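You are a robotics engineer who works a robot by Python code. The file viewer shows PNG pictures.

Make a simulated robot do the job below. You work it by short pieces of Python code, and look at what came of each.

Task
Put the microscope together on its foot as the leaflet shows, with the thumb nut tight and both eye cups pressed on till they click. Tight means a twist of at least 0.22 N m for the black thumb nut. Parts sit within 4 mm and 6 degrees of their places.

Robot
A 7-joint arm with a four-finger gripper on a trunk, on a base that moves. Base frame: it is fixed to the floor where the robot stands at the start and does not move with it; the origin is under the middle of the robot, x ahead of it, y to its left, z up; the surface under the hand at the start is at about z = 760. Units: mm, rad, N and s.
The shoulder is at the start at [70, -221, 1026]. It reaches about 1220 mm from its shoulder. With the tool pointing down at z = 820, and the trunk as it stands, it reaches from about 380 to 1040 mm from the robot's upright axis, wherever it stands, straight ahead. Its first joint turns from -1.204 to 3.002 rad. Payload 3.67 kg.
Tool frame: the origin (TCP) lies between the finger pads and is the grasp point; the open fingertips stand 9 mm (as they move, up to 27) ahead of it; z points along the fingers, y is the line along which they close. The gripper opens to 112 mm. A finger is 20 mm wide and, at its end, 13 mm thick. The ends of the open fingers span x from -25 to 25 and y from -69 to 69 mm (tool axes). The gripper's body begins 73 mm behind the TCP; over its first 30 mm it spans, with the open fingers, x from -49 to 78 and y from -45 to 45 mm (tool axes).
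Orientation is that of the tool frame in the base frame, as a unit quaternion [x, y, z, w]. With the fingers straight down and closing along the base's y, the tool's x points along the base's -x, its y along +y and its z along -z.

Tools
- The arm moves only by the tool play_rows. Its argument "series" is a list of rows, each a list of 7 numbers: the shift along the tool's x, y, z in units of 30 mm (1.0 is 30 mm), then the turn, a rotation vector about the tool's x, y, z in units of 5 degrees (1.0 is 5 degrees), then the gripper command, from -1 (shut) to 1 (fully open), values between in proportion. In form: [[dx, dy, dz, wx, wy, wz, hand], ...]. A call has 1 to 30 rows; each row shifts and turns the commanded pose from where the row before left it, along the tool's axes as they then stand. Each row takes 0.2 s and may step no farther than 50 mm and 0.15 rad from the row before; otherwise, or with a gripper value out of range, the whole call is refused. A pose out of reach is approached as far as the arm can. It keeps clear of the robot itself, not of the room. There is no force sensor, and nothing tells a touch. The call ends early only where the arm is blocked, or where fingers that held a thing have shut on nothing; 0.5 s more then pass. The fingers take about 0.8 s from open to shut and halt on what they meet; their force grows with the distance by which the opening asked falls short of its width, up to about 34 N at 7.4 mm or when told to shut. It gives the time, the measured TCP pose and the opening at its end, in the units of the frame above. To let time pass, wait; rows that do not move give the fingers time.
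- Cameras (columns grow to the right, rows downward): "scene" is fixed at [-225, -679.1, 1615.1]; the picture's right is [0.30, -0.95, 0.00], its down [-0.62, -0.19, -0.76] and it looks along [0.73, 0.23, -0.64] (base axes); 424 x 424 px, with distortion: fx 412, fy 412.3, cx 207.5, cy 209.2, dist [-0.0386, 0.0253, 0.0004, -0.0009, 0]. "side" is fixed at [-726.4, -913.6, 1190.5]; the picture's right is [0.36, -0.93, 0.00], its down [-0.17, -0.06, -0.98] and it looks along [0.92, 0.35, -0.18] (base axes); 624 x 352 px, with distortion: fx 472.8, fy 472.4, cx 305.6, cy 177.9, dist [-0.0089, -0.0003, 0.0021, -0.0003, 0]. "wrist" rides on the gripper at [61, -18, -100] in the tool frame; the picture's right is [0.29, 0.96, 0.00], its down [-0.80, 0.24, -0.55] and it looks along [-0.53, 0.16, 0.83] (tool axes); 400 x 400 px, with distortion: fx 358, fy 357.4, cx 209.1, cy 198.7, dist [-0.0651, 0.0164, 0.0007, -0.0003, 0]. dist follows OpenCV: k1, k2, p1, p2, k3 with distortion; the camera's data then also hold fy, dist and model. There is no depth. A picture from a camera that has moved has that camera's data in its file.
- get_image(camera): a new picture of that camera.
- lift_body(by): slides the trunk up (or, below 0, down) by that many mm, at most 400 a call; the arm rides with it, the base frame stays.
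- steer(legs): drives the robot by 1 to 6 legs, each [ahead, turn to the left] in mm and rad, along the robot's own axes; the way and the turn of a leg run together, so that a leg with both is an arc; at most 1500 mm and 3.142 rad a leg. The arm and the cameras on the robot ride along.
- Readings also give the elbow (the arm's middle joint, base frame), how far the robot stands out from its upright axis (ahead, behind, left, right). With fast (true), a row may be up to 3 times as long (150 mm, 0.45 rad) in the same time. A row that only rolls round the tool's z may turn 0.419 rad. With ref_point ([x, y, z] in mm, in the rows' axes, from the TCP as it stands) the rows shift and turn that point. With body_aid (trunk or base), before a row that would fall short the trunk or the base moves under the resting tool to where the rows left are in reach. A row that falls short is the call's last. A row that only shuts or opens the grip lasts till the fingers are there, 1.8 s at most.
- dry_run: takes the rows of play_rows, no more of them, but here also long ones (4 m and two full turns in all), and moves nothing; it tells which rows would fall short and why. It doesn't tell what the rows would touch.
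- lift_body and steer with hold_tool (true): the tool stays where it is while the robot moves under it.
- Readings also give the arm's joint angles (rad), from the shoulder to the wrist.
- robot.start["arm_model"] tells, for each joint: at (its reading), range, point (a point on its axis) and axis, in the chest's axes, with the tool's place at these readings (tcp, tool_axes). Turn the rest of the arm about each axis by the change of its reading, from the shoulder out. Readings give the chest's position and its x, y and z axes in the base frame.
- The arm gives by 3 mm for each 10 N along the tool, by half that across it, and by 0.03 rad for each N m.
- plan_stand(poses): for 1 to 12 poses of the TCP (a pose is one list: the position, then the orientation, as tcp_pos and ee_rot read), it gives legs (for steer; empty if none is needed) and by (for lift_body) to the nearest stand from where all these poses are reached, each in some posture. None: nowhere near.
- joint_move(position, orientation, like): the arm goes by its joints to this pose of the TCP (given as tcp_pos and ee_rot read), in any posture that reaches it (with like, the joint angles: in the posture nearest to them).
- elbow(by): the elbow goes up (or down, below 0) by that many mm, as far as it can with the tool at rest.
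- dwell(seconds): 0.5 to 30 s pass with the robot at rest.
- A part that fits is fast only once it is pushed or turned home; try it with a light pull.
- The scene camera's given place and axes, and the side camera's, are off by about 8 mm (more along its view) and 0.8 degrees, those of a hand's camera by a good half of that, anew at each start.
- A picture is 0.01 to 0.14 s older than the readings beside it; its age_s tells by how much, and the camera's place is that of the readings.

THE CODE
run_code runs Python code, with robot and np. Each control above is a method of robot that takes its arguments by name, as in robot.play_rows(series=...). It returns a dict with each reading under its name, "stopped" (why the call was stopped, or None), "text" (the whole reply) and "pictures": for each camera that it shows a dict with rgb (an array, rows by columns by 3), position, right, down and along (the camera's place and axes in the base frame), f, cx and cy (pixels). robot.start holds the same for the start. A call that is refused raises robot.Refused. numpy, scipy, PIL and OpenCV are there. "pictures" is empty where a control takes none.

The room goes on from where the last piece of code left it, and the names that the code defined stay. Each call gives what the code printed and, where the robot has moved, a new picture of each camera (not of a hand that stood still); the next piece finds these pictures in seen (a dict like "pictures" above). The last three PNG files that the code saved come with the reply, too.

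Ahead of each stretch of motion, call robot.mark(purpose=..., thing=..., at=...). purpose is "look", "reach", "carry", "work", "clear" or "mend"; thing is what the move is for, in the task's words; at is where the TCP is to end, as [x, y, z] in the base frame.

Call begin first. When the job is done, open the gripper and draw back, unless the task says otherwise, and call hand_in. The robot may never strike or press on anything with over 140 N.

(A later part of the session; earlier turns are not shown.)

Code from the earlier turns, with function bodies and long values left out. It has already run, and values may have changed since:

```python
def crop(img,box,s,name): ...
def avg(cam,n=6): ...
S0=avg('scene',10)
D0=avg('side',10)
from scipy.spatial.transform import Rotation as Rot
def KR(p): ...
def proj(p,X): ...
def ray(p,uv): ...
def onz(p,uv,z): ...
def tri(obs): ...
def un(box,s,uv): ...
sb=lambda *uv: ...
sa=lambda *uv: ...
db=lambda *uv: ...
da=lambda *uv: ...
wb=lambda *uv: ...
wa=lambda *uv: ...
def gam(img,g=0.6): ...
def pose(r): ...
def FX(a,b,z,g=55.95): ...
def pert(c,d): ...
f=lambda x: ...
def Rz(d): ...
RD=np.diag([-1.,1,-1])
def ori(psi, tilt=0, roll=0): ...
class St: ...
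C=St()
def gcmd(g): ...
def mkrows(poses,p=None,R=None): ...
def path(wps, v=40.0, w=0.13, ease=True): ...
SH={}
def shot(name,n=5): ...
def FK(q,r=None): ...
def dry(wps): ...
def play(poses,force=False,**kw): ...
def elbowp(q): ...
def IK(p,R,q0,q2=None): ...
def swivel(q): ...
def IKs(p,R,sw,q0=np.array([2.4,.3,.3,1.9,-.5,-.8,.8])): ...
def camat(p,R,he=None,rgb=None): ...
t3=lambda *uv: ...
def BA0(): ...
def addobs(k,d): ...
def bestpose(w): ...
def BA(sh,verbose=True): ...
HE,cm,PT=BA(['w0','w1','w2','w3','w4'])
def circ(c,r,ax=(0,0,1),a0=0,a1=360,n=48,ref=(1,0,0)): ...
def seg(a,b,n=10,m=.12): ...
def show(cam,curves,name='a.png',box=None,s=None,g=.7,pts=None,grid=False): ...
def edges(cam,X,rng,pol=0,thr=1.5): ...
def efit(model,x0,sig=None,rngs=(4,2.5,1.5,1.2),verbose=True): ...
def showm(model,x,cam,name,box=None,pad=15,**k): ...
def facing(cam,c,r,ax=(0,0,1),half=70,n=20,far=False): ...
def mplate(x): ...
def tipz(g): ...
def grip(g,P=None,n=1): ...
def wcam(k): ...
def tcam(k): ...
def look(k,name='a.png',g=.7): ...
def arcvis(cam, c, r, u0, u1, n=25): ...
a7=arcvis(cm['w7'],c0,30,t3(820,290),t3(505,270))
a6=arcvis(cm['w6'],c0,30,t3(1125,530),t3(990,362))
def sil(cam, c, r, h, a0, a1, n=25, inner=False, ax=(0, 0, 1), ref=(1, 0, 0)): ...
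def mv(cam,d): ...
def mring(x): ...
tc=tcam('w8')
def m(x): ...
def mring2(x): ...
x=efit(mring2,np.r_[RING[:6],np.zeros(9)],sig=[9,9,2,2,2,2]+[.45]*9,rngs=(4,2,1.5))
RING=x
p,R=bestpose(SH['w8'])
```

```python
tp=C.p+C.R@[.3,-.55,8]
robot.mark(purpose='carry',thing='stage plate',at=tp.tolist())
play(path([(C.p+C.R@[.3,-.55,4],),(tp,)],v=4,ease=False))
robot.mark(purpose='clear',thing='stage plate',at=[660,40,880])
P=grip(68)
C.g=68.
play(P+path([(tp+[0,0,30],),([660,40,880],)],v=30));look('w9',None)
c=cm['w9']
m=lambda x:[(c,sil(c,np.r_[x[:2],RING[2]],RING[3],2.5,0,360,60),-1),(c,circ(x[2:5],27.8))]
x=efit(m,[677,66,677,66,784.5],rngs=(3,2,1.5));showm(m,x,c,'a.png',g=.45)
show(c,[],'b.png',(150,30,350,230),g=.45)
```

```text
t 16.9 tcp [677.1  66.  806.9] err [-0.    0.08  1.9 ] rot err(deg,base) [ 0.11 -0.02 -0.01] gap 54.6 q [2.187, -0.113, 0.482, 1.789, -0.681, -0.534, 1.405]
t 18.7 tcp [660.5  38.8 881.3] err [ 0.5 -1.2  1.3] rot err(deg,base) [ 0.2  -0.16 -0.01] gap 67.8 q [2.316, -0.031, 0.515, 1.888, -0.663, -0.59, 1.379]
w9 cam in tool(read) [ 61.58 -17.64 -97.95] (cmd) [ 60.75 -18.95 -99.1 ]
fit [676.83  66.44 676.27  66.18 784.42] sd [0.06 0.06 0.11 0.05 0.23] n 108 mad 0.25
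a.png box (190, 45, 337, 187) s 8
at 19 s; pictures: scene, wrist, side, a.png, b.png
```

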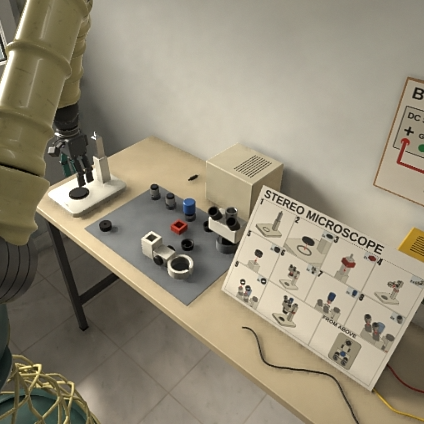

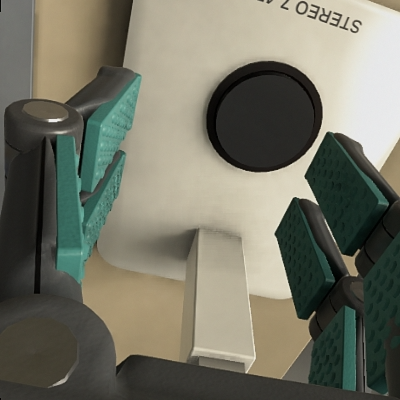

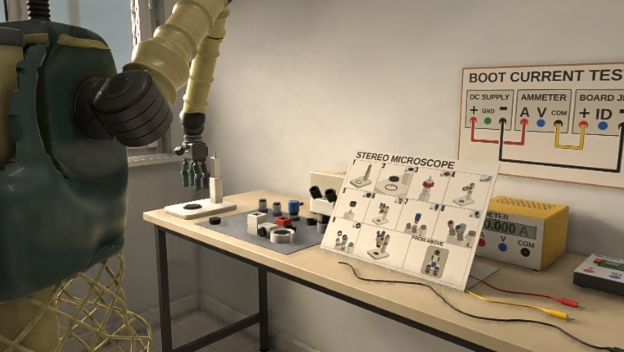

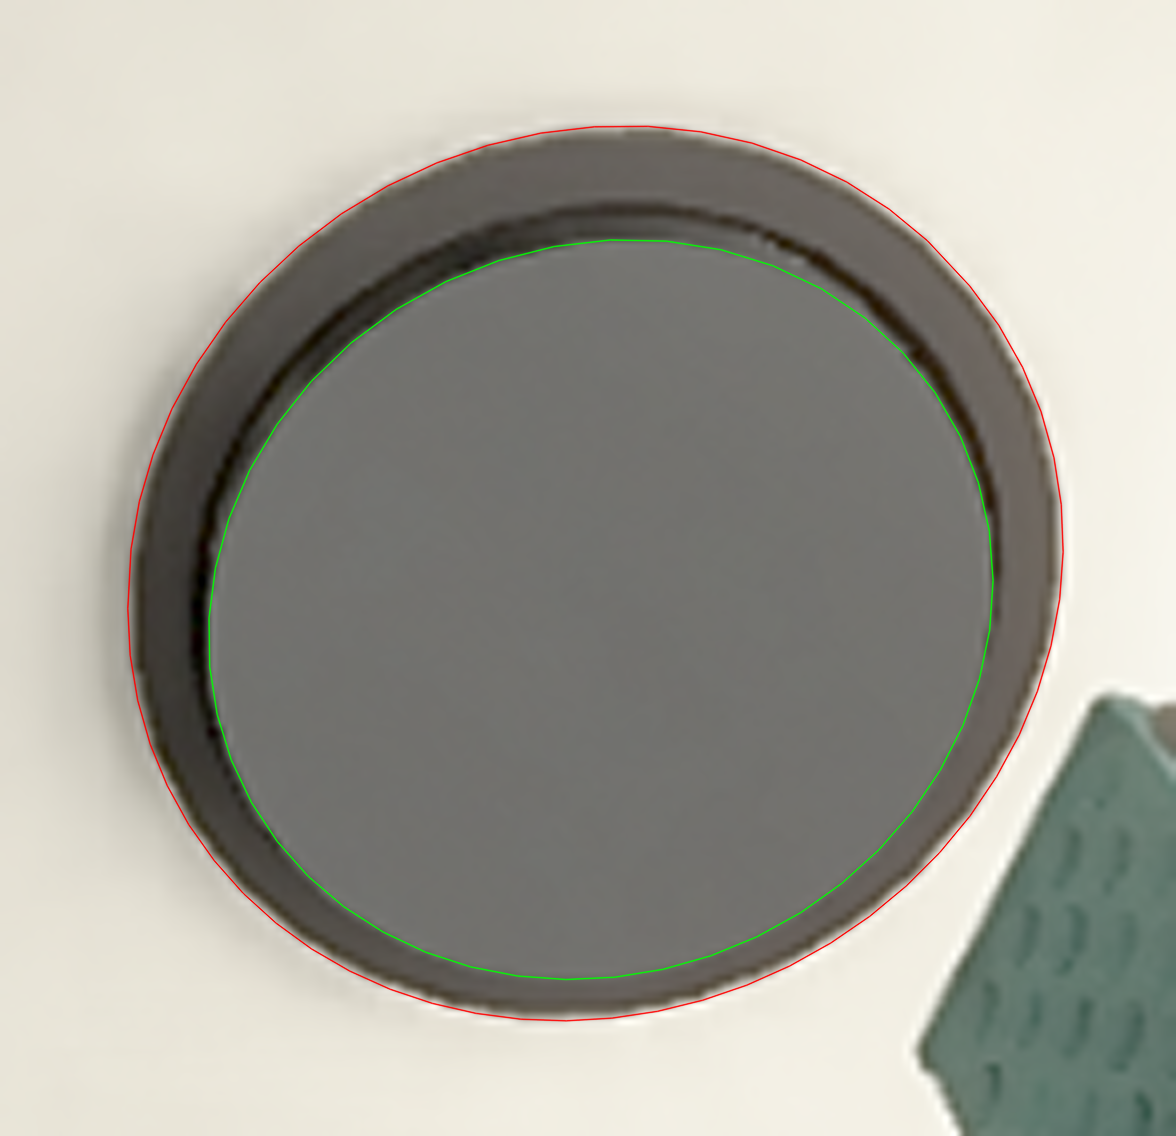

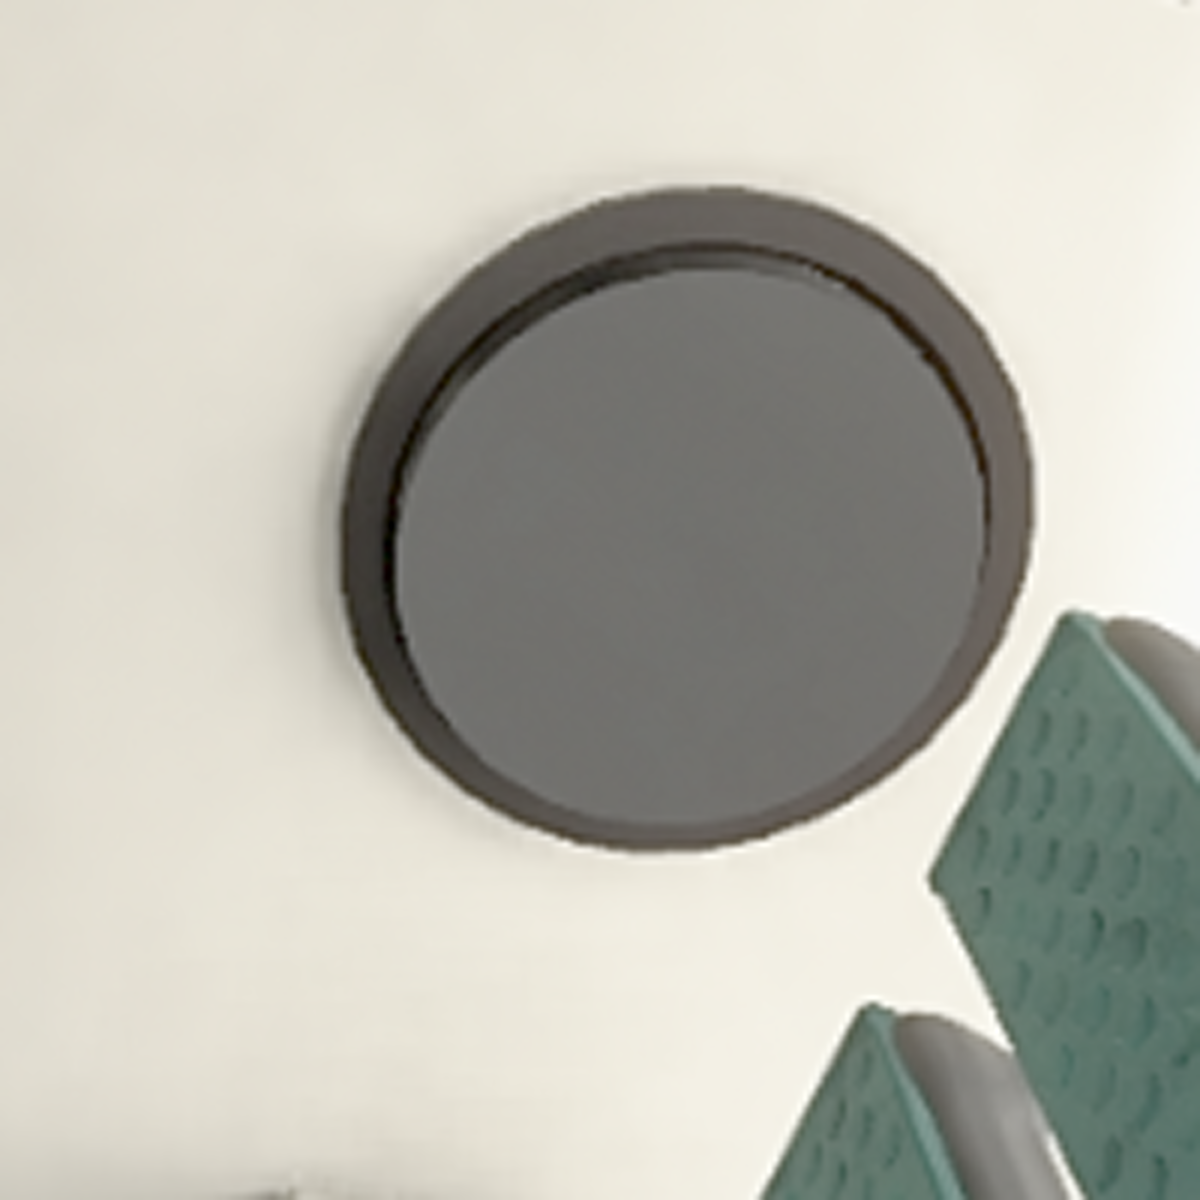

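```python
def sqpts(c,psi,a,b=None):
    b=a if b is None else b
    return np.array(c)+np.array([[a,b,0],[-a,b,0],[-a,-b,0],[a,-b,0]])/2@Rz(psi).T
def sq(c,psi,a,b=None,n=8):
    P=sqpts(c,psi,a,b);return [seg(P[i],P[(i+1)%4],n) for i in range(4)]
def boxbottom(cam,c,psi,a,h,b=None,inner=False):
    P=sqpts(c,psi,a,b);out=[]
    for i in range(4):
        mid=(P[i]+P[(i+1)%4])/2;nr=(mid-c)*(-1 if inner else 1);v=cam['position']-mid
        if nr@v/np.linalg.norm(nr)/np.linalg.norm(v)>.12: out.append(seg(P[i]-[0,0,h],P[(i+1)%4]-[0,0,h],8))
    return out
def mcol(x,ks=('w0','w1','w2')):
    return [(cm[k],s) for k in ks for s in sq(x[:3],x[3],x[4])+sq(x[:3],x[3],x[5])+boxbottom(cm[k],x[:3],x[3],x[4],x[6])]
x=efit(mcol,[633.4,-310.2,783,-20,37,24,20],rngs=(3,2,1.2));COL=x;showm(mcol,x,cm['w2'],'a.png',s=8)
def mslv(x,ks=('w1','w2')):
    return [(cm[k],s) for k in ks for s in sq(x[:3],x[3],x[4])+sq(x[:3],x[3],x[5])]
x=efit(mslv,[516.9,-275,823,-20,40,24],rngs=(3,2,1.2));SLV=x
PSI=-22.9;U=np.array([np.cos(np.radians(PSI)),np.sin(np.radians(PSI)),0]);V=np.array([-U[1],U[0],0])
CC=np.array([676.8,66.3,0])+98*U
def colcurves(z1=876,z2=954,z3=969,a=34,b=23):
    out=[]
    for w,za,zb in((a,778,z1),(b,z1,z2)):
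        P=sqpts(CC+[0,0,zb],PSI,w);out.append(np.vstack([P,P[:1]]))
        out+=[np.array([q,q-[0,0,zb-za]]) for q in P[1:]]
    return out+[np.array([CC+[0,0,z2],CC+[0,0,z3]])]
cm['S']['rgb']=S0['rgb'];cm['D']['rgb']=D0['rgb']
show(cm['D'],colcurves(),'b.png',(185,145,245,215),s=12)
show(cm['w9'],colcurves(),'c.png',(150,215,300,390),s=6)
```

```text
fit [ 634.32 -309.78  782.42  -21.19   37.23   24.06   19.03] sd [0.13 0.08 0.21 0.3  0.14 0.12 0.24] n 239 mad 0.18
a.png box (155, 150, 227, 224) s 8
fit [ 517.32 -275.05  822.37  -19.5    40.86   24.12] sd [0.09 0.08 0.23 0.25 0.11 0.1 ] n 128 mad 0.18
at 19 s; pictures: a.png, b.png, c.png
```

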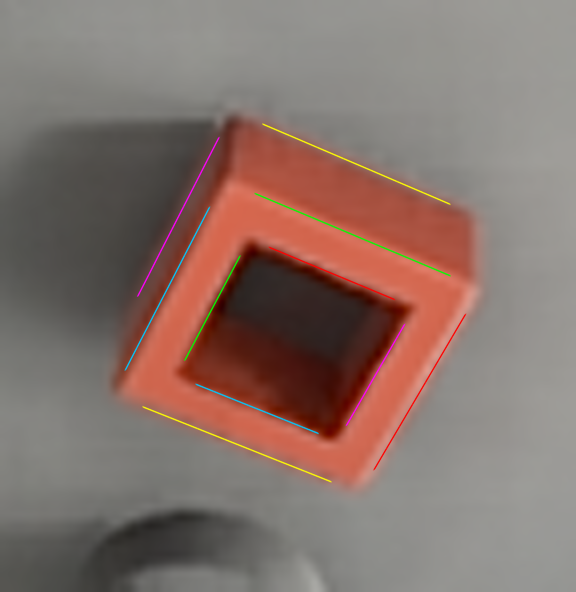

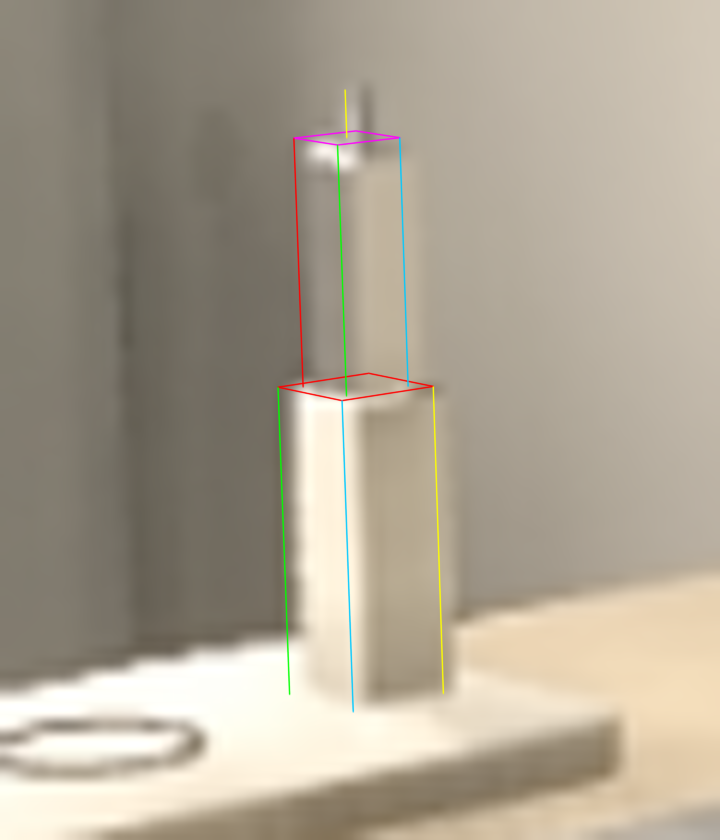

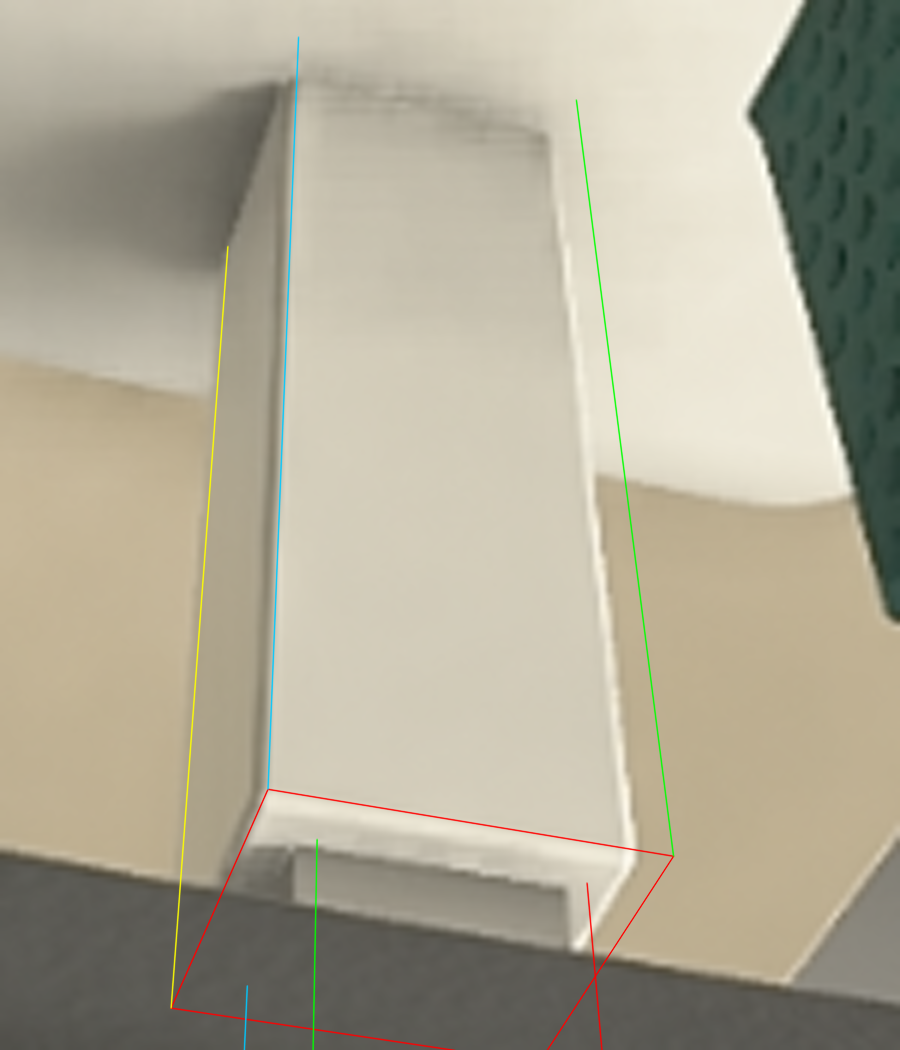

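```python
robot.mark(purpose='reach',thing='red collar',at=[634.3,-309.8,798])
play(path([([630,-240,875],ori(-22),60),([634.3,-309.8,835],ori(-21.2),56)],v=44));look('w10','a.png')
x=efit(lambda x:mcol(x,('w10',)),COL,sig=[9,9,.7,9,.3,.3,.5],rngs=(5,3,1.5));COL2=x;showm(lambda x:mcol(x,('w10',)),x,cm['w10'],'b.png',s=7)
```

```text
t 21.3 tcp [ 635.1 -310.2  835. ] err [ 0.8 -0.4  0. ] rot err(deg,base) [0.02 0.11 0.22] gap 56.3 q [2.374, 0.436, 0.115, 2.056, -0.951, -0.49, 1.031]
w10 cam in tool(read) [ 61.19 -17.75 -98.17] (cmd) [ 60.04 -18.03 -98.3 ]
fit [ 634.16 -310.02  782.19  -21.23   36.97   24.1    19.06] sd [0.28 0.04 0.65 0.17 0.18 0.12 0.28] n 72 mad 0.2
b.png box (153, 57, 281, 190) s 7
at 21 s; pictures: scene, wrist, side, a.png, b.png
```

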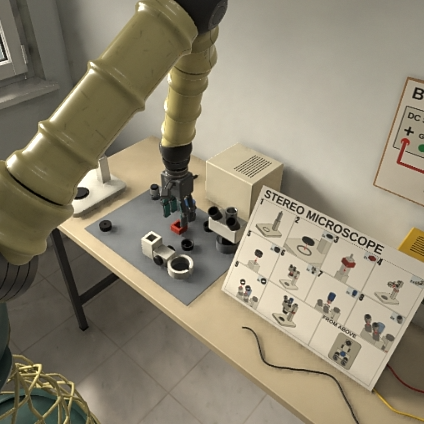

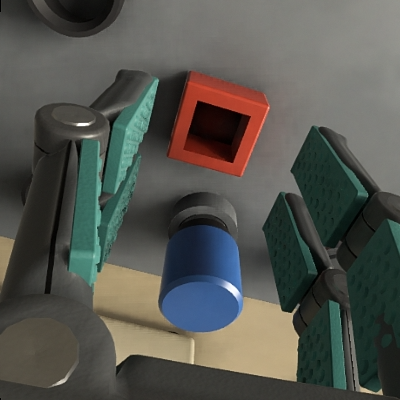

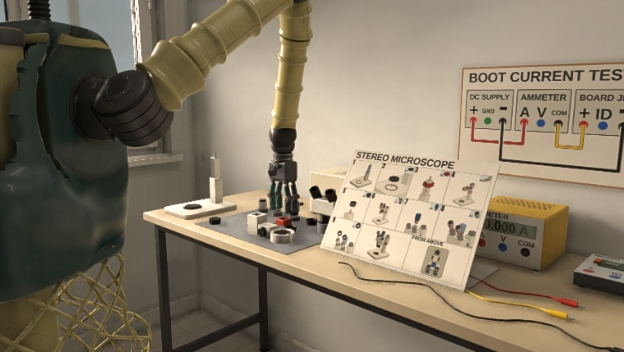

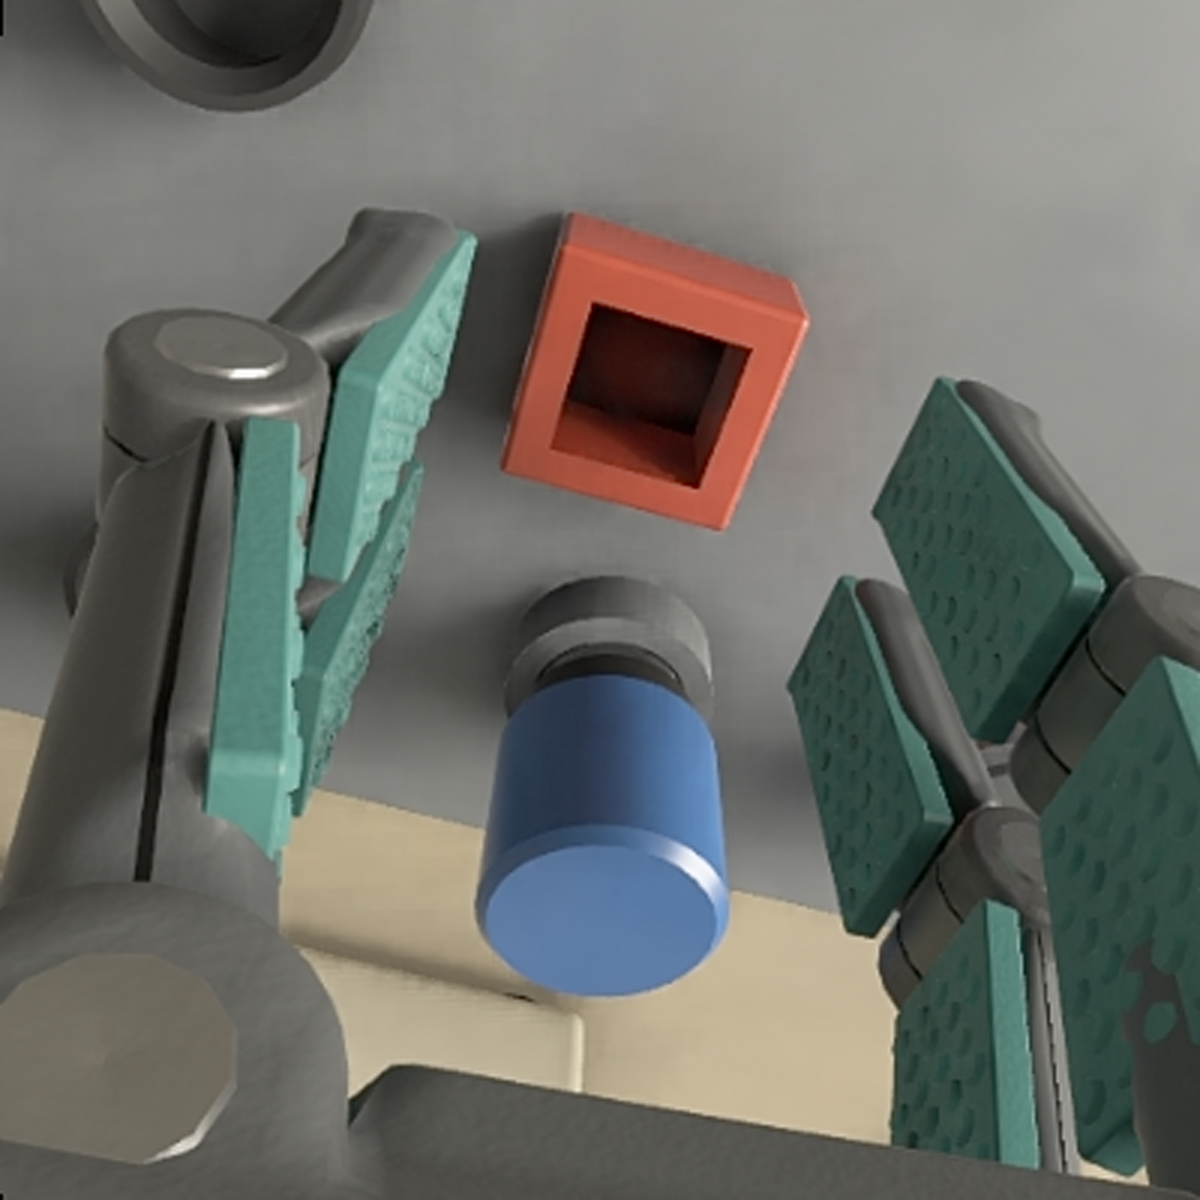

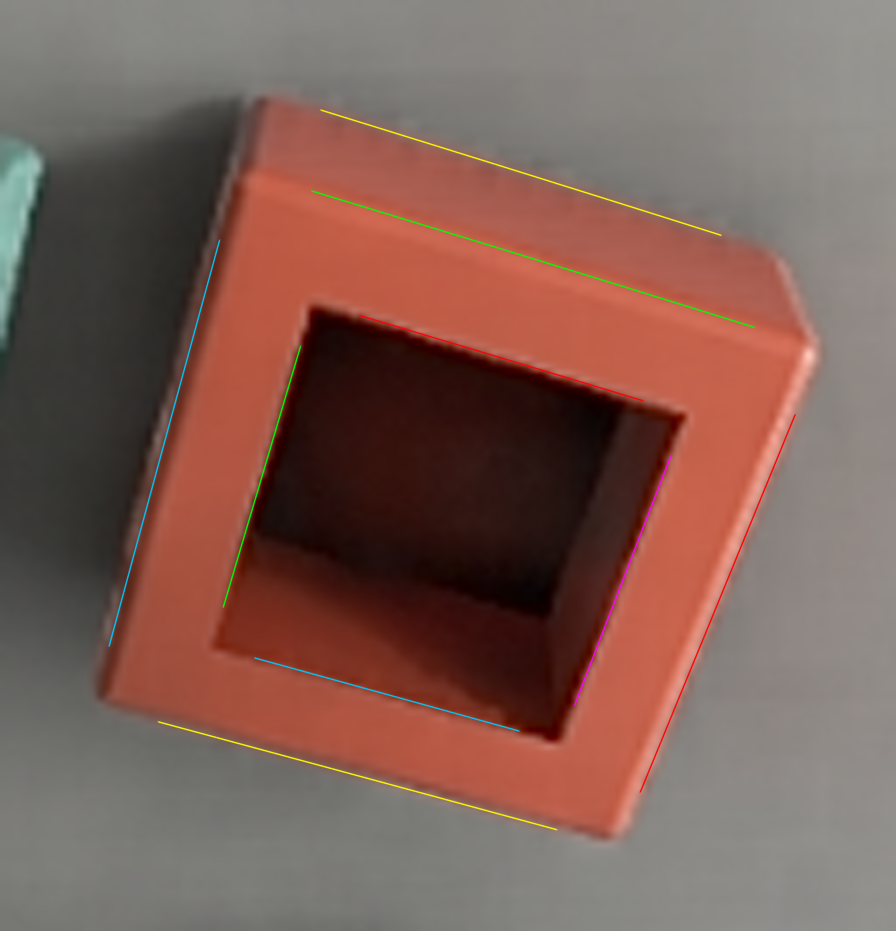

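```python
robot.mark(purpose='reach',thing='red collar',at=[634.0,-309.9,797])
P=path([([634.0,-309.9,797],)],v=22);r=play(P+grip(24,P));look('w11',None)
assert 33<r['finger_gap']<39
robot.mark(purpose='carry',thing='red collar',at=[770,27,908])
play(path([([636,-300,870],),([690,-110,1015],ori(-22.5)),([722,-5,1030],ori(PSI))],v=44));look('w12','a.png')
play(path([([769.5,27,1016],)],v=30));look('w13','b.png')
```

```text
t 22.5 tcp [ 633.3 -312.   796.6] err [-0.7 -2.1 -0.4] rot err(deg,base) [-0.07  0.25  0.22] gap 38.0 q [2.304, 0.4, 0.096, 2.039, -0.967, -0.417, 1.051]
w11 cam in tool(read) [ 61.03 -16.03 -98.34] (cmd) [ 60.51 -18.21 -98.2 ]
t 25.4 tcp [ 722.    -5.9 1029.8] err [ 0.  -0.9 -0.2] rot err(deg,base) [0.   0.   0.41] gap 38.0 q [2.438, 0.12, 0.564, 1.763, -0.578, -0.887, 1.171]
w12 cam in tool(read) [ 60.69 -17.33 -98.8 ] (cmd) [ 60.21 -18.59 -98.6 ]
t 26.2 tcp [ 768.9   27.2 1015.9] err [-0.6  0.2 -0.1] rot err(deg,base) [-0.16 -0.2  -0.06] gap 38.0 q [2.354, 0.056, 0.571, 1.609, -0.55, -0.925, 1.147]
w13 cam in tool(read) [ 59.07 -19.13 -99.13] (cmd) [ 60.15 -19.   -98.8 ]
at 26 s; pictures: scene, wrist, side, a.png, b.png
```

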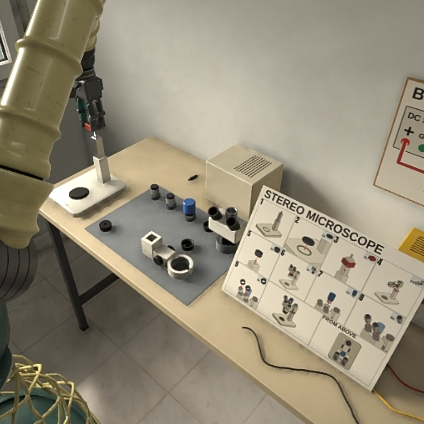

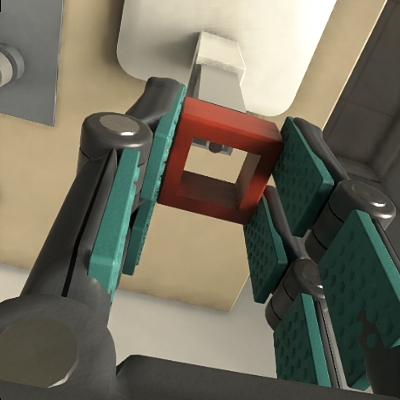

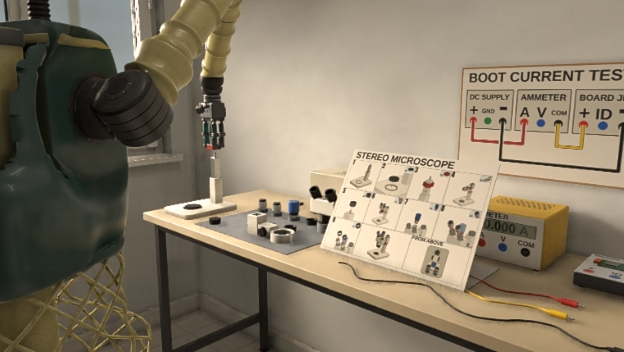

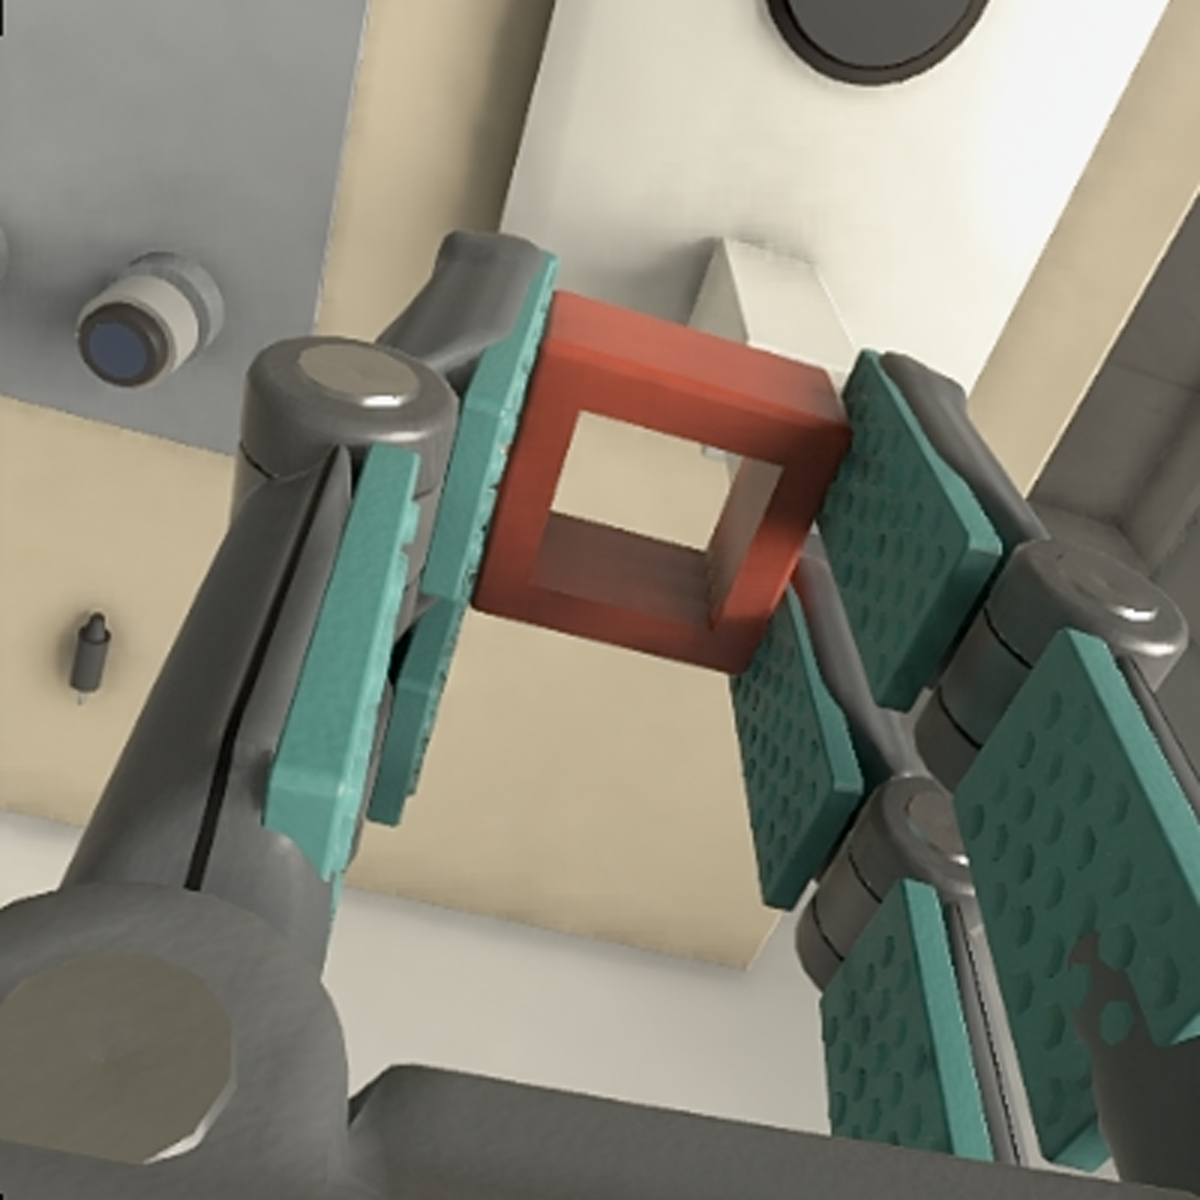

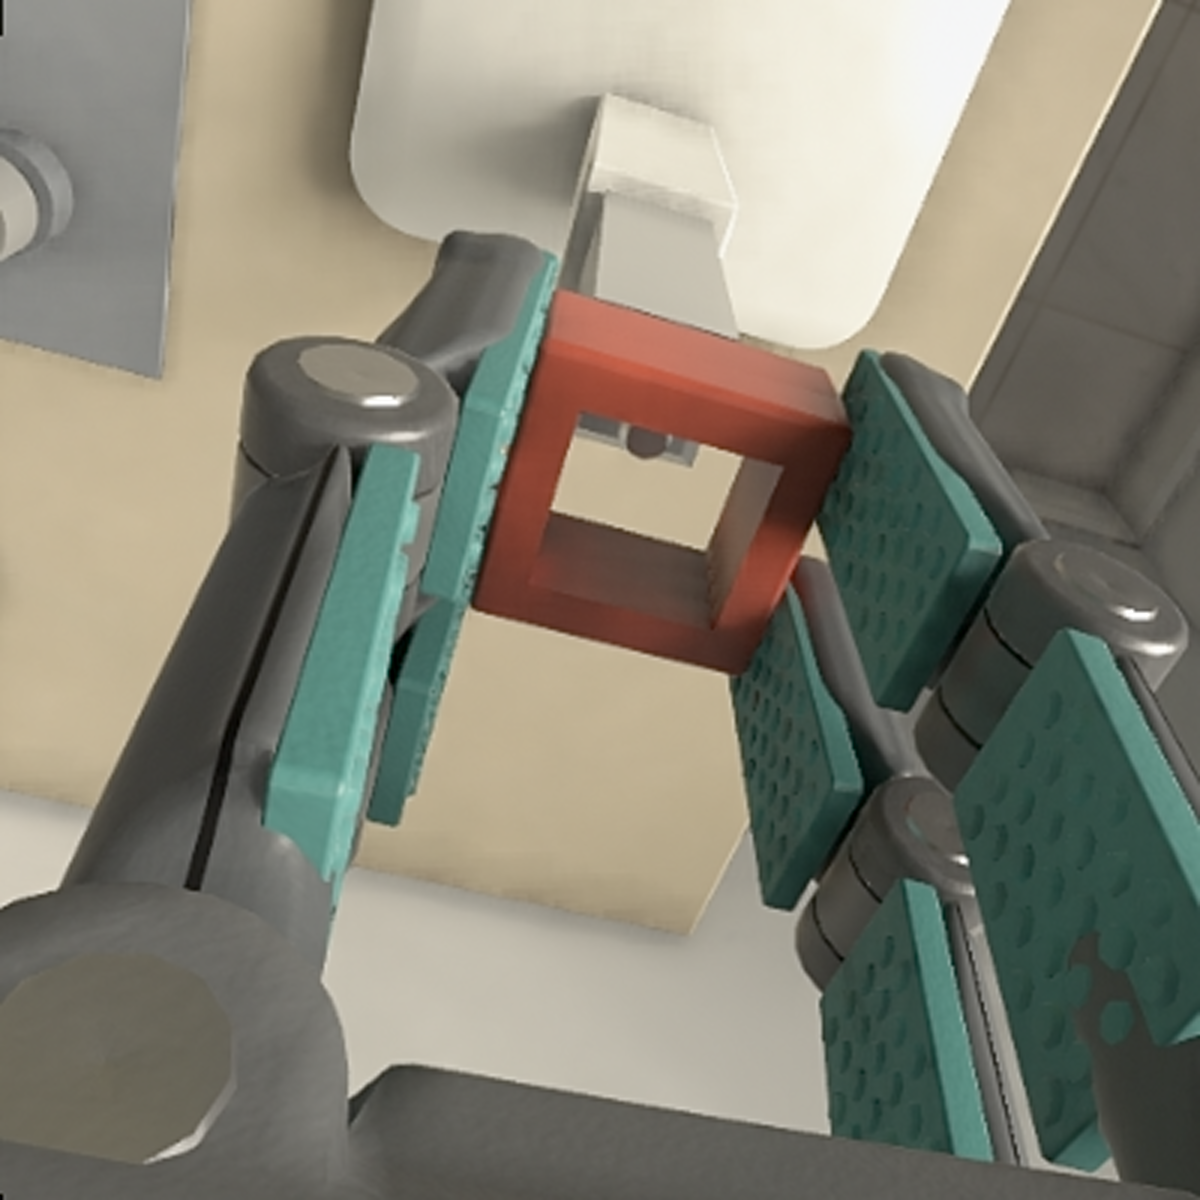

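```python
def hcam(k): return camat(np.zeros(3),RD,rgb=SH[k]['rgb'])   # hand frame: x forward, y left, z up, origin TCP
hc=hcam('w12')
def mh(x):
    R=Rot.from_euler('xyz',x[3:6],degrees=True).as_matrix();z=np.zeros(3)
    cs=sq(z,0,x[6])+[sq(z-[0,0,x[7]],0,x[6])[3]]+[sq(z,0,x[8])[3],sq(z-[0,0,x[7]],0,x[8])[1]]
    P=sqpts(z-[0,0,x[7]],0,x[6]);cs.append(seg(P[0],(P[0]+P[1])/2,6))
    return [(hc,c@R.T+x[:3]) for c in cs]
xh=efit(mh,[0,0,-14.8,0,0,0,24.1,19.5,37.5],sig=[3,3,.5,.5,1,1,.3,1,1],rngs=(4,2,1.2));showm(mh,xh,hc,'a.png',s=6)
def vedge(c,psi,w,i,z0,z1,n=8):
    P=sqpts([c[0],c[1],0],psi,w)[i];return seg(P+[0,0,z0],P+[0,0,z1],n,0)
ks=['w6','w7','w8','w9','w12']
def mcolumn(x):
    c=x[:2];psi=x[2];a=x[3];b=x[4];z1=x[5]
    cc={k:mv(cm[k],x[9+3*i:12+3*i]+x[6:9]) for i,k in enumerate(ks)};c13=cm['w13']
    o=[(cc['w6'],vedge(c,psi,a,3,795,845)),(cc['w6'],vedge(c,psi,a,2,785,860)),
       (cc['w7'],vedge(c,psi,a,1,783,838)),(cc['w7'],vedge(c,psi,a,2,783,838)),
       (cc['w8'],vedge(c,psi,a,1,783,812)),(cc['w8'],vedge(c,psi,a,2,783,812)),
       (cc['w9'],vedge(c,psi,a,1,785,868)),(cc['w9'],vedge(c,psi,a,2,785,868)),(cc['w9'],vedge(c,psi,a,3,785,860)),
       (cc['w12'],vedge(c,psi,a,1,785,840)),(cc['w12'],vedge(c,psi,a,2,785,840)),
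       (c13,vedge(c,psi,a,1,785,865)),(c13,vedge(c,psi,a,2,785,865)),
       (c13,vedge(c,psi,b,1,882,935,12)),(c13,vedge(c,psi,b,2,882,935,12))]
    return o
x=efit(mcolumn,np.r_[769,26,PSI,31,23,874,np.zeros(18)],sig=[3,3,.3,2,1,1]+[.4]*18,rngs=(4,2.5,1.5));showm(mcolumn,x,cm['w13'],'b.png',(170,20,270,170),s=8);COLM=x
p,R=bestpose(SH['w13']);print('column in hand',Rz(-PSI)@(np.r_[x[:2],0]-p))
for z in(948,950,952,954):print(z,[ (Rz(-PSI)@(onz(cm['w13'],t3(*u),z)-np.r_[x[:2],0]))[:2] for u in[(693,467),(578,437)]])
for z in(966,968,970,972):print(z,[ (Rz(-PSI)@(onz(cm['w13'],t3(*u),z)-np.r_[x[:2],0]))[:2] for u in[(647,459),(626,440),(668,443)]])
```

```text
fit [ -0.11  -0.35 -14.79  -0.08   0.64   0.07  24.27  19.19  36.53] sd [0.26 0.1  0.47 0.23 0.3  0.17 0.12 0.26 0.2 ] n 62 mad 0.08
a.png box (152, 83, 280, 237) s 6
fit [772.68  25.9  -24.84  31.96  24.09 874.     0.08   0.51   0.     0.01   0.21  -0.    -0.11   0.04   0.     0.18   0.35   0.     0.11  -0.15   0.    -0.1
  -0.04  -0.  ] sd [0.5  0.06 0.16 0.15 0.19 1.   0.35 0.21 0.4  0.39 0.24 0.4  0.35 0.26 0.4  0.35 0.27 0.4  0.36 0.21 0.4  0.36 0.28 0.4 ] n 128 mad 0.09
b.png box (170, 20, 270, 170) s 8
column in hand [    3.55     0.24 -1015.97]
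948 [array([12.02, 12.64]), array([12.37, -7.55])]
950 [array([11.1 , 12.23]), array([11.44, -7.72])]
952 [array([10.17, 11.81]), array([10.5 , -7.89])]
954 [array([ 9.24, 11.4 ]), array([ 9.57, -8.06])]
966 [array([4.45, 1.85]), array([ 2.36, -2.09]), array([0.99, 4.05])]
968 [array([3.51, 1.53]), array([ 1.45, -2.35]), array([0.1, 3.7])]
970 [array([2.57, 1.21]), array([ 0.55, -2.62]), array([-0.79,  3.35])]
972 [array([1.63, 0.9 ]), array([-0.36, -2.88]), array([-1.68,  3.  ])]
at 26 s; pictures: a.png, b.png
```

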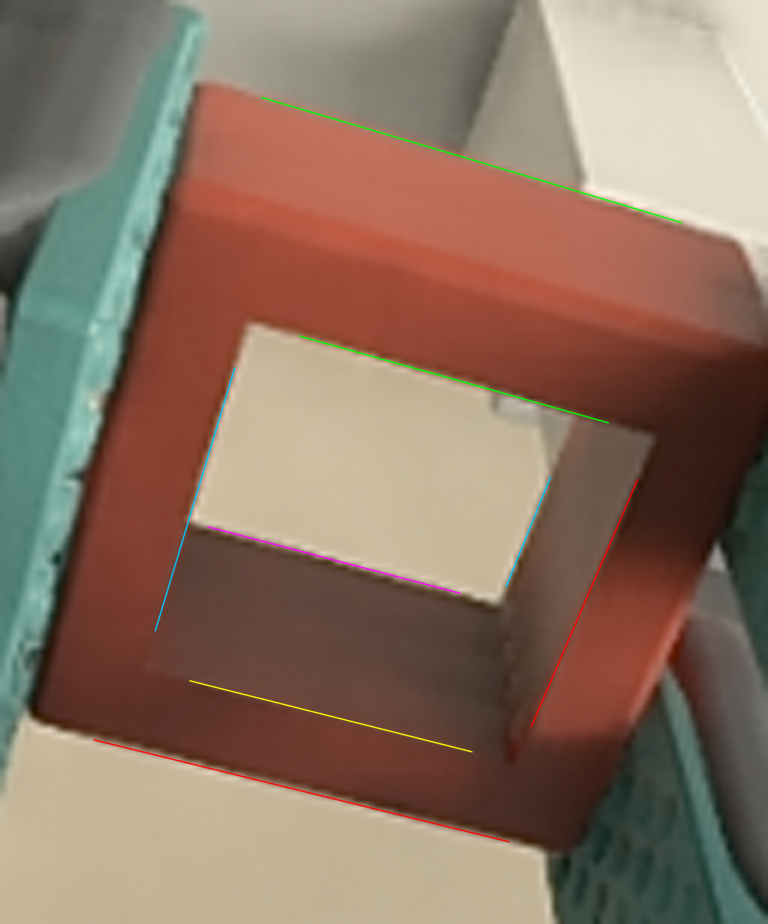

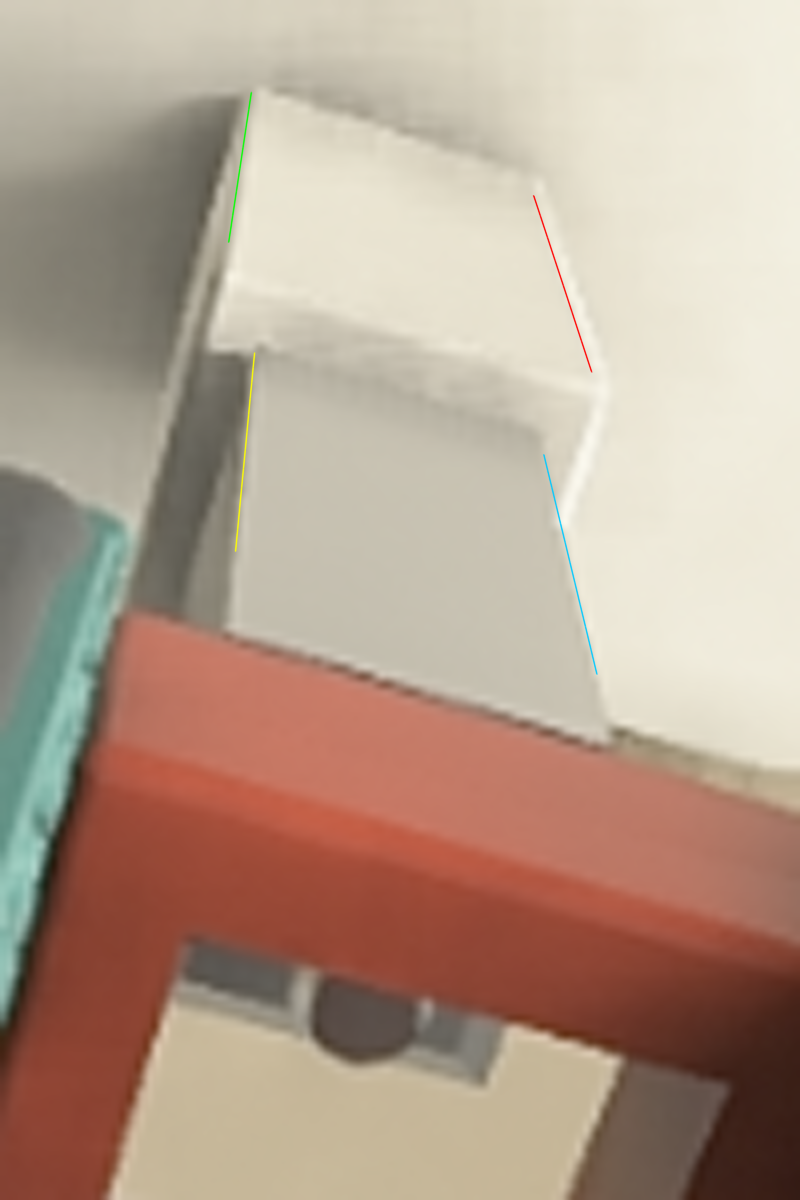

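```python
def mcr(x): return [(cm[k],circ(x[:3],r,a0=a0,a1=a1,n=30)) for k in('w0','w1','w2') for r in x[3:5] for a0,a1 in((-90,30),(110,230))]
x=efit(mcr,[483,-369,787,32,25],rngs=(4,2,1.2));CR=x;print('spacing',np.linalg.norm(x[:2]-SLV[:2]),np.degrees(np.arctan2(*(SLV[:2]-x[:2])[::-1])))
showm(mcr,x,cm['w2'],'a.png',(70,0,290,140),s=5)
for k,us in(('w13',[(372,10),(352,140),(1005,10),(890,290)]),('w12',[(553,10),(505,225),(1160,10),(975,380)]),('w7',[(136,10),(118,520),(1198,387),(1112,534)]),('w6',[(680,110),(485,800)])):
    print(k,[(Rz(-PSI)@(onz(cm[k],t3(*u),777)-np.r_[676.8,66.3,0]))[:2] for u in us])
show(cm['w12'],[],'b.png',(220,125,290,195),s=12)
show(cm['w13'],[],'c.png',(175,50,265,165),s=10)
```

```text
fit [ 483.01 -369.78  785.97   32.35   26.08] sd [0.07 0.08 0.21 0.06 0.06] n 289 mad 0.46
spacing 100.75151764264491 70.09004860479111
a.png box (70, 0, 290, 140) s 5
w13 [array([ 85.97, -83.49]), array([122.19, -83.04]), array([33.7 , 85.66]), array([117.4,  87.7])]
w12 [array([ 41.68, -83.67]), array([106.21, -82.19]), array([-12.65,  85.46]), array([109.18,  85.67])]
w7 [array([-34.96, -84.45]), array([ 49.04, -84.38]), array([-26.  ,  86.26]), array([ 3.18, 86.61])]
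w6 [array([-54.89, -84.85]), array([115.12, -83.94])]
at 26 s; pictures: a.png, b.png, c.png
```

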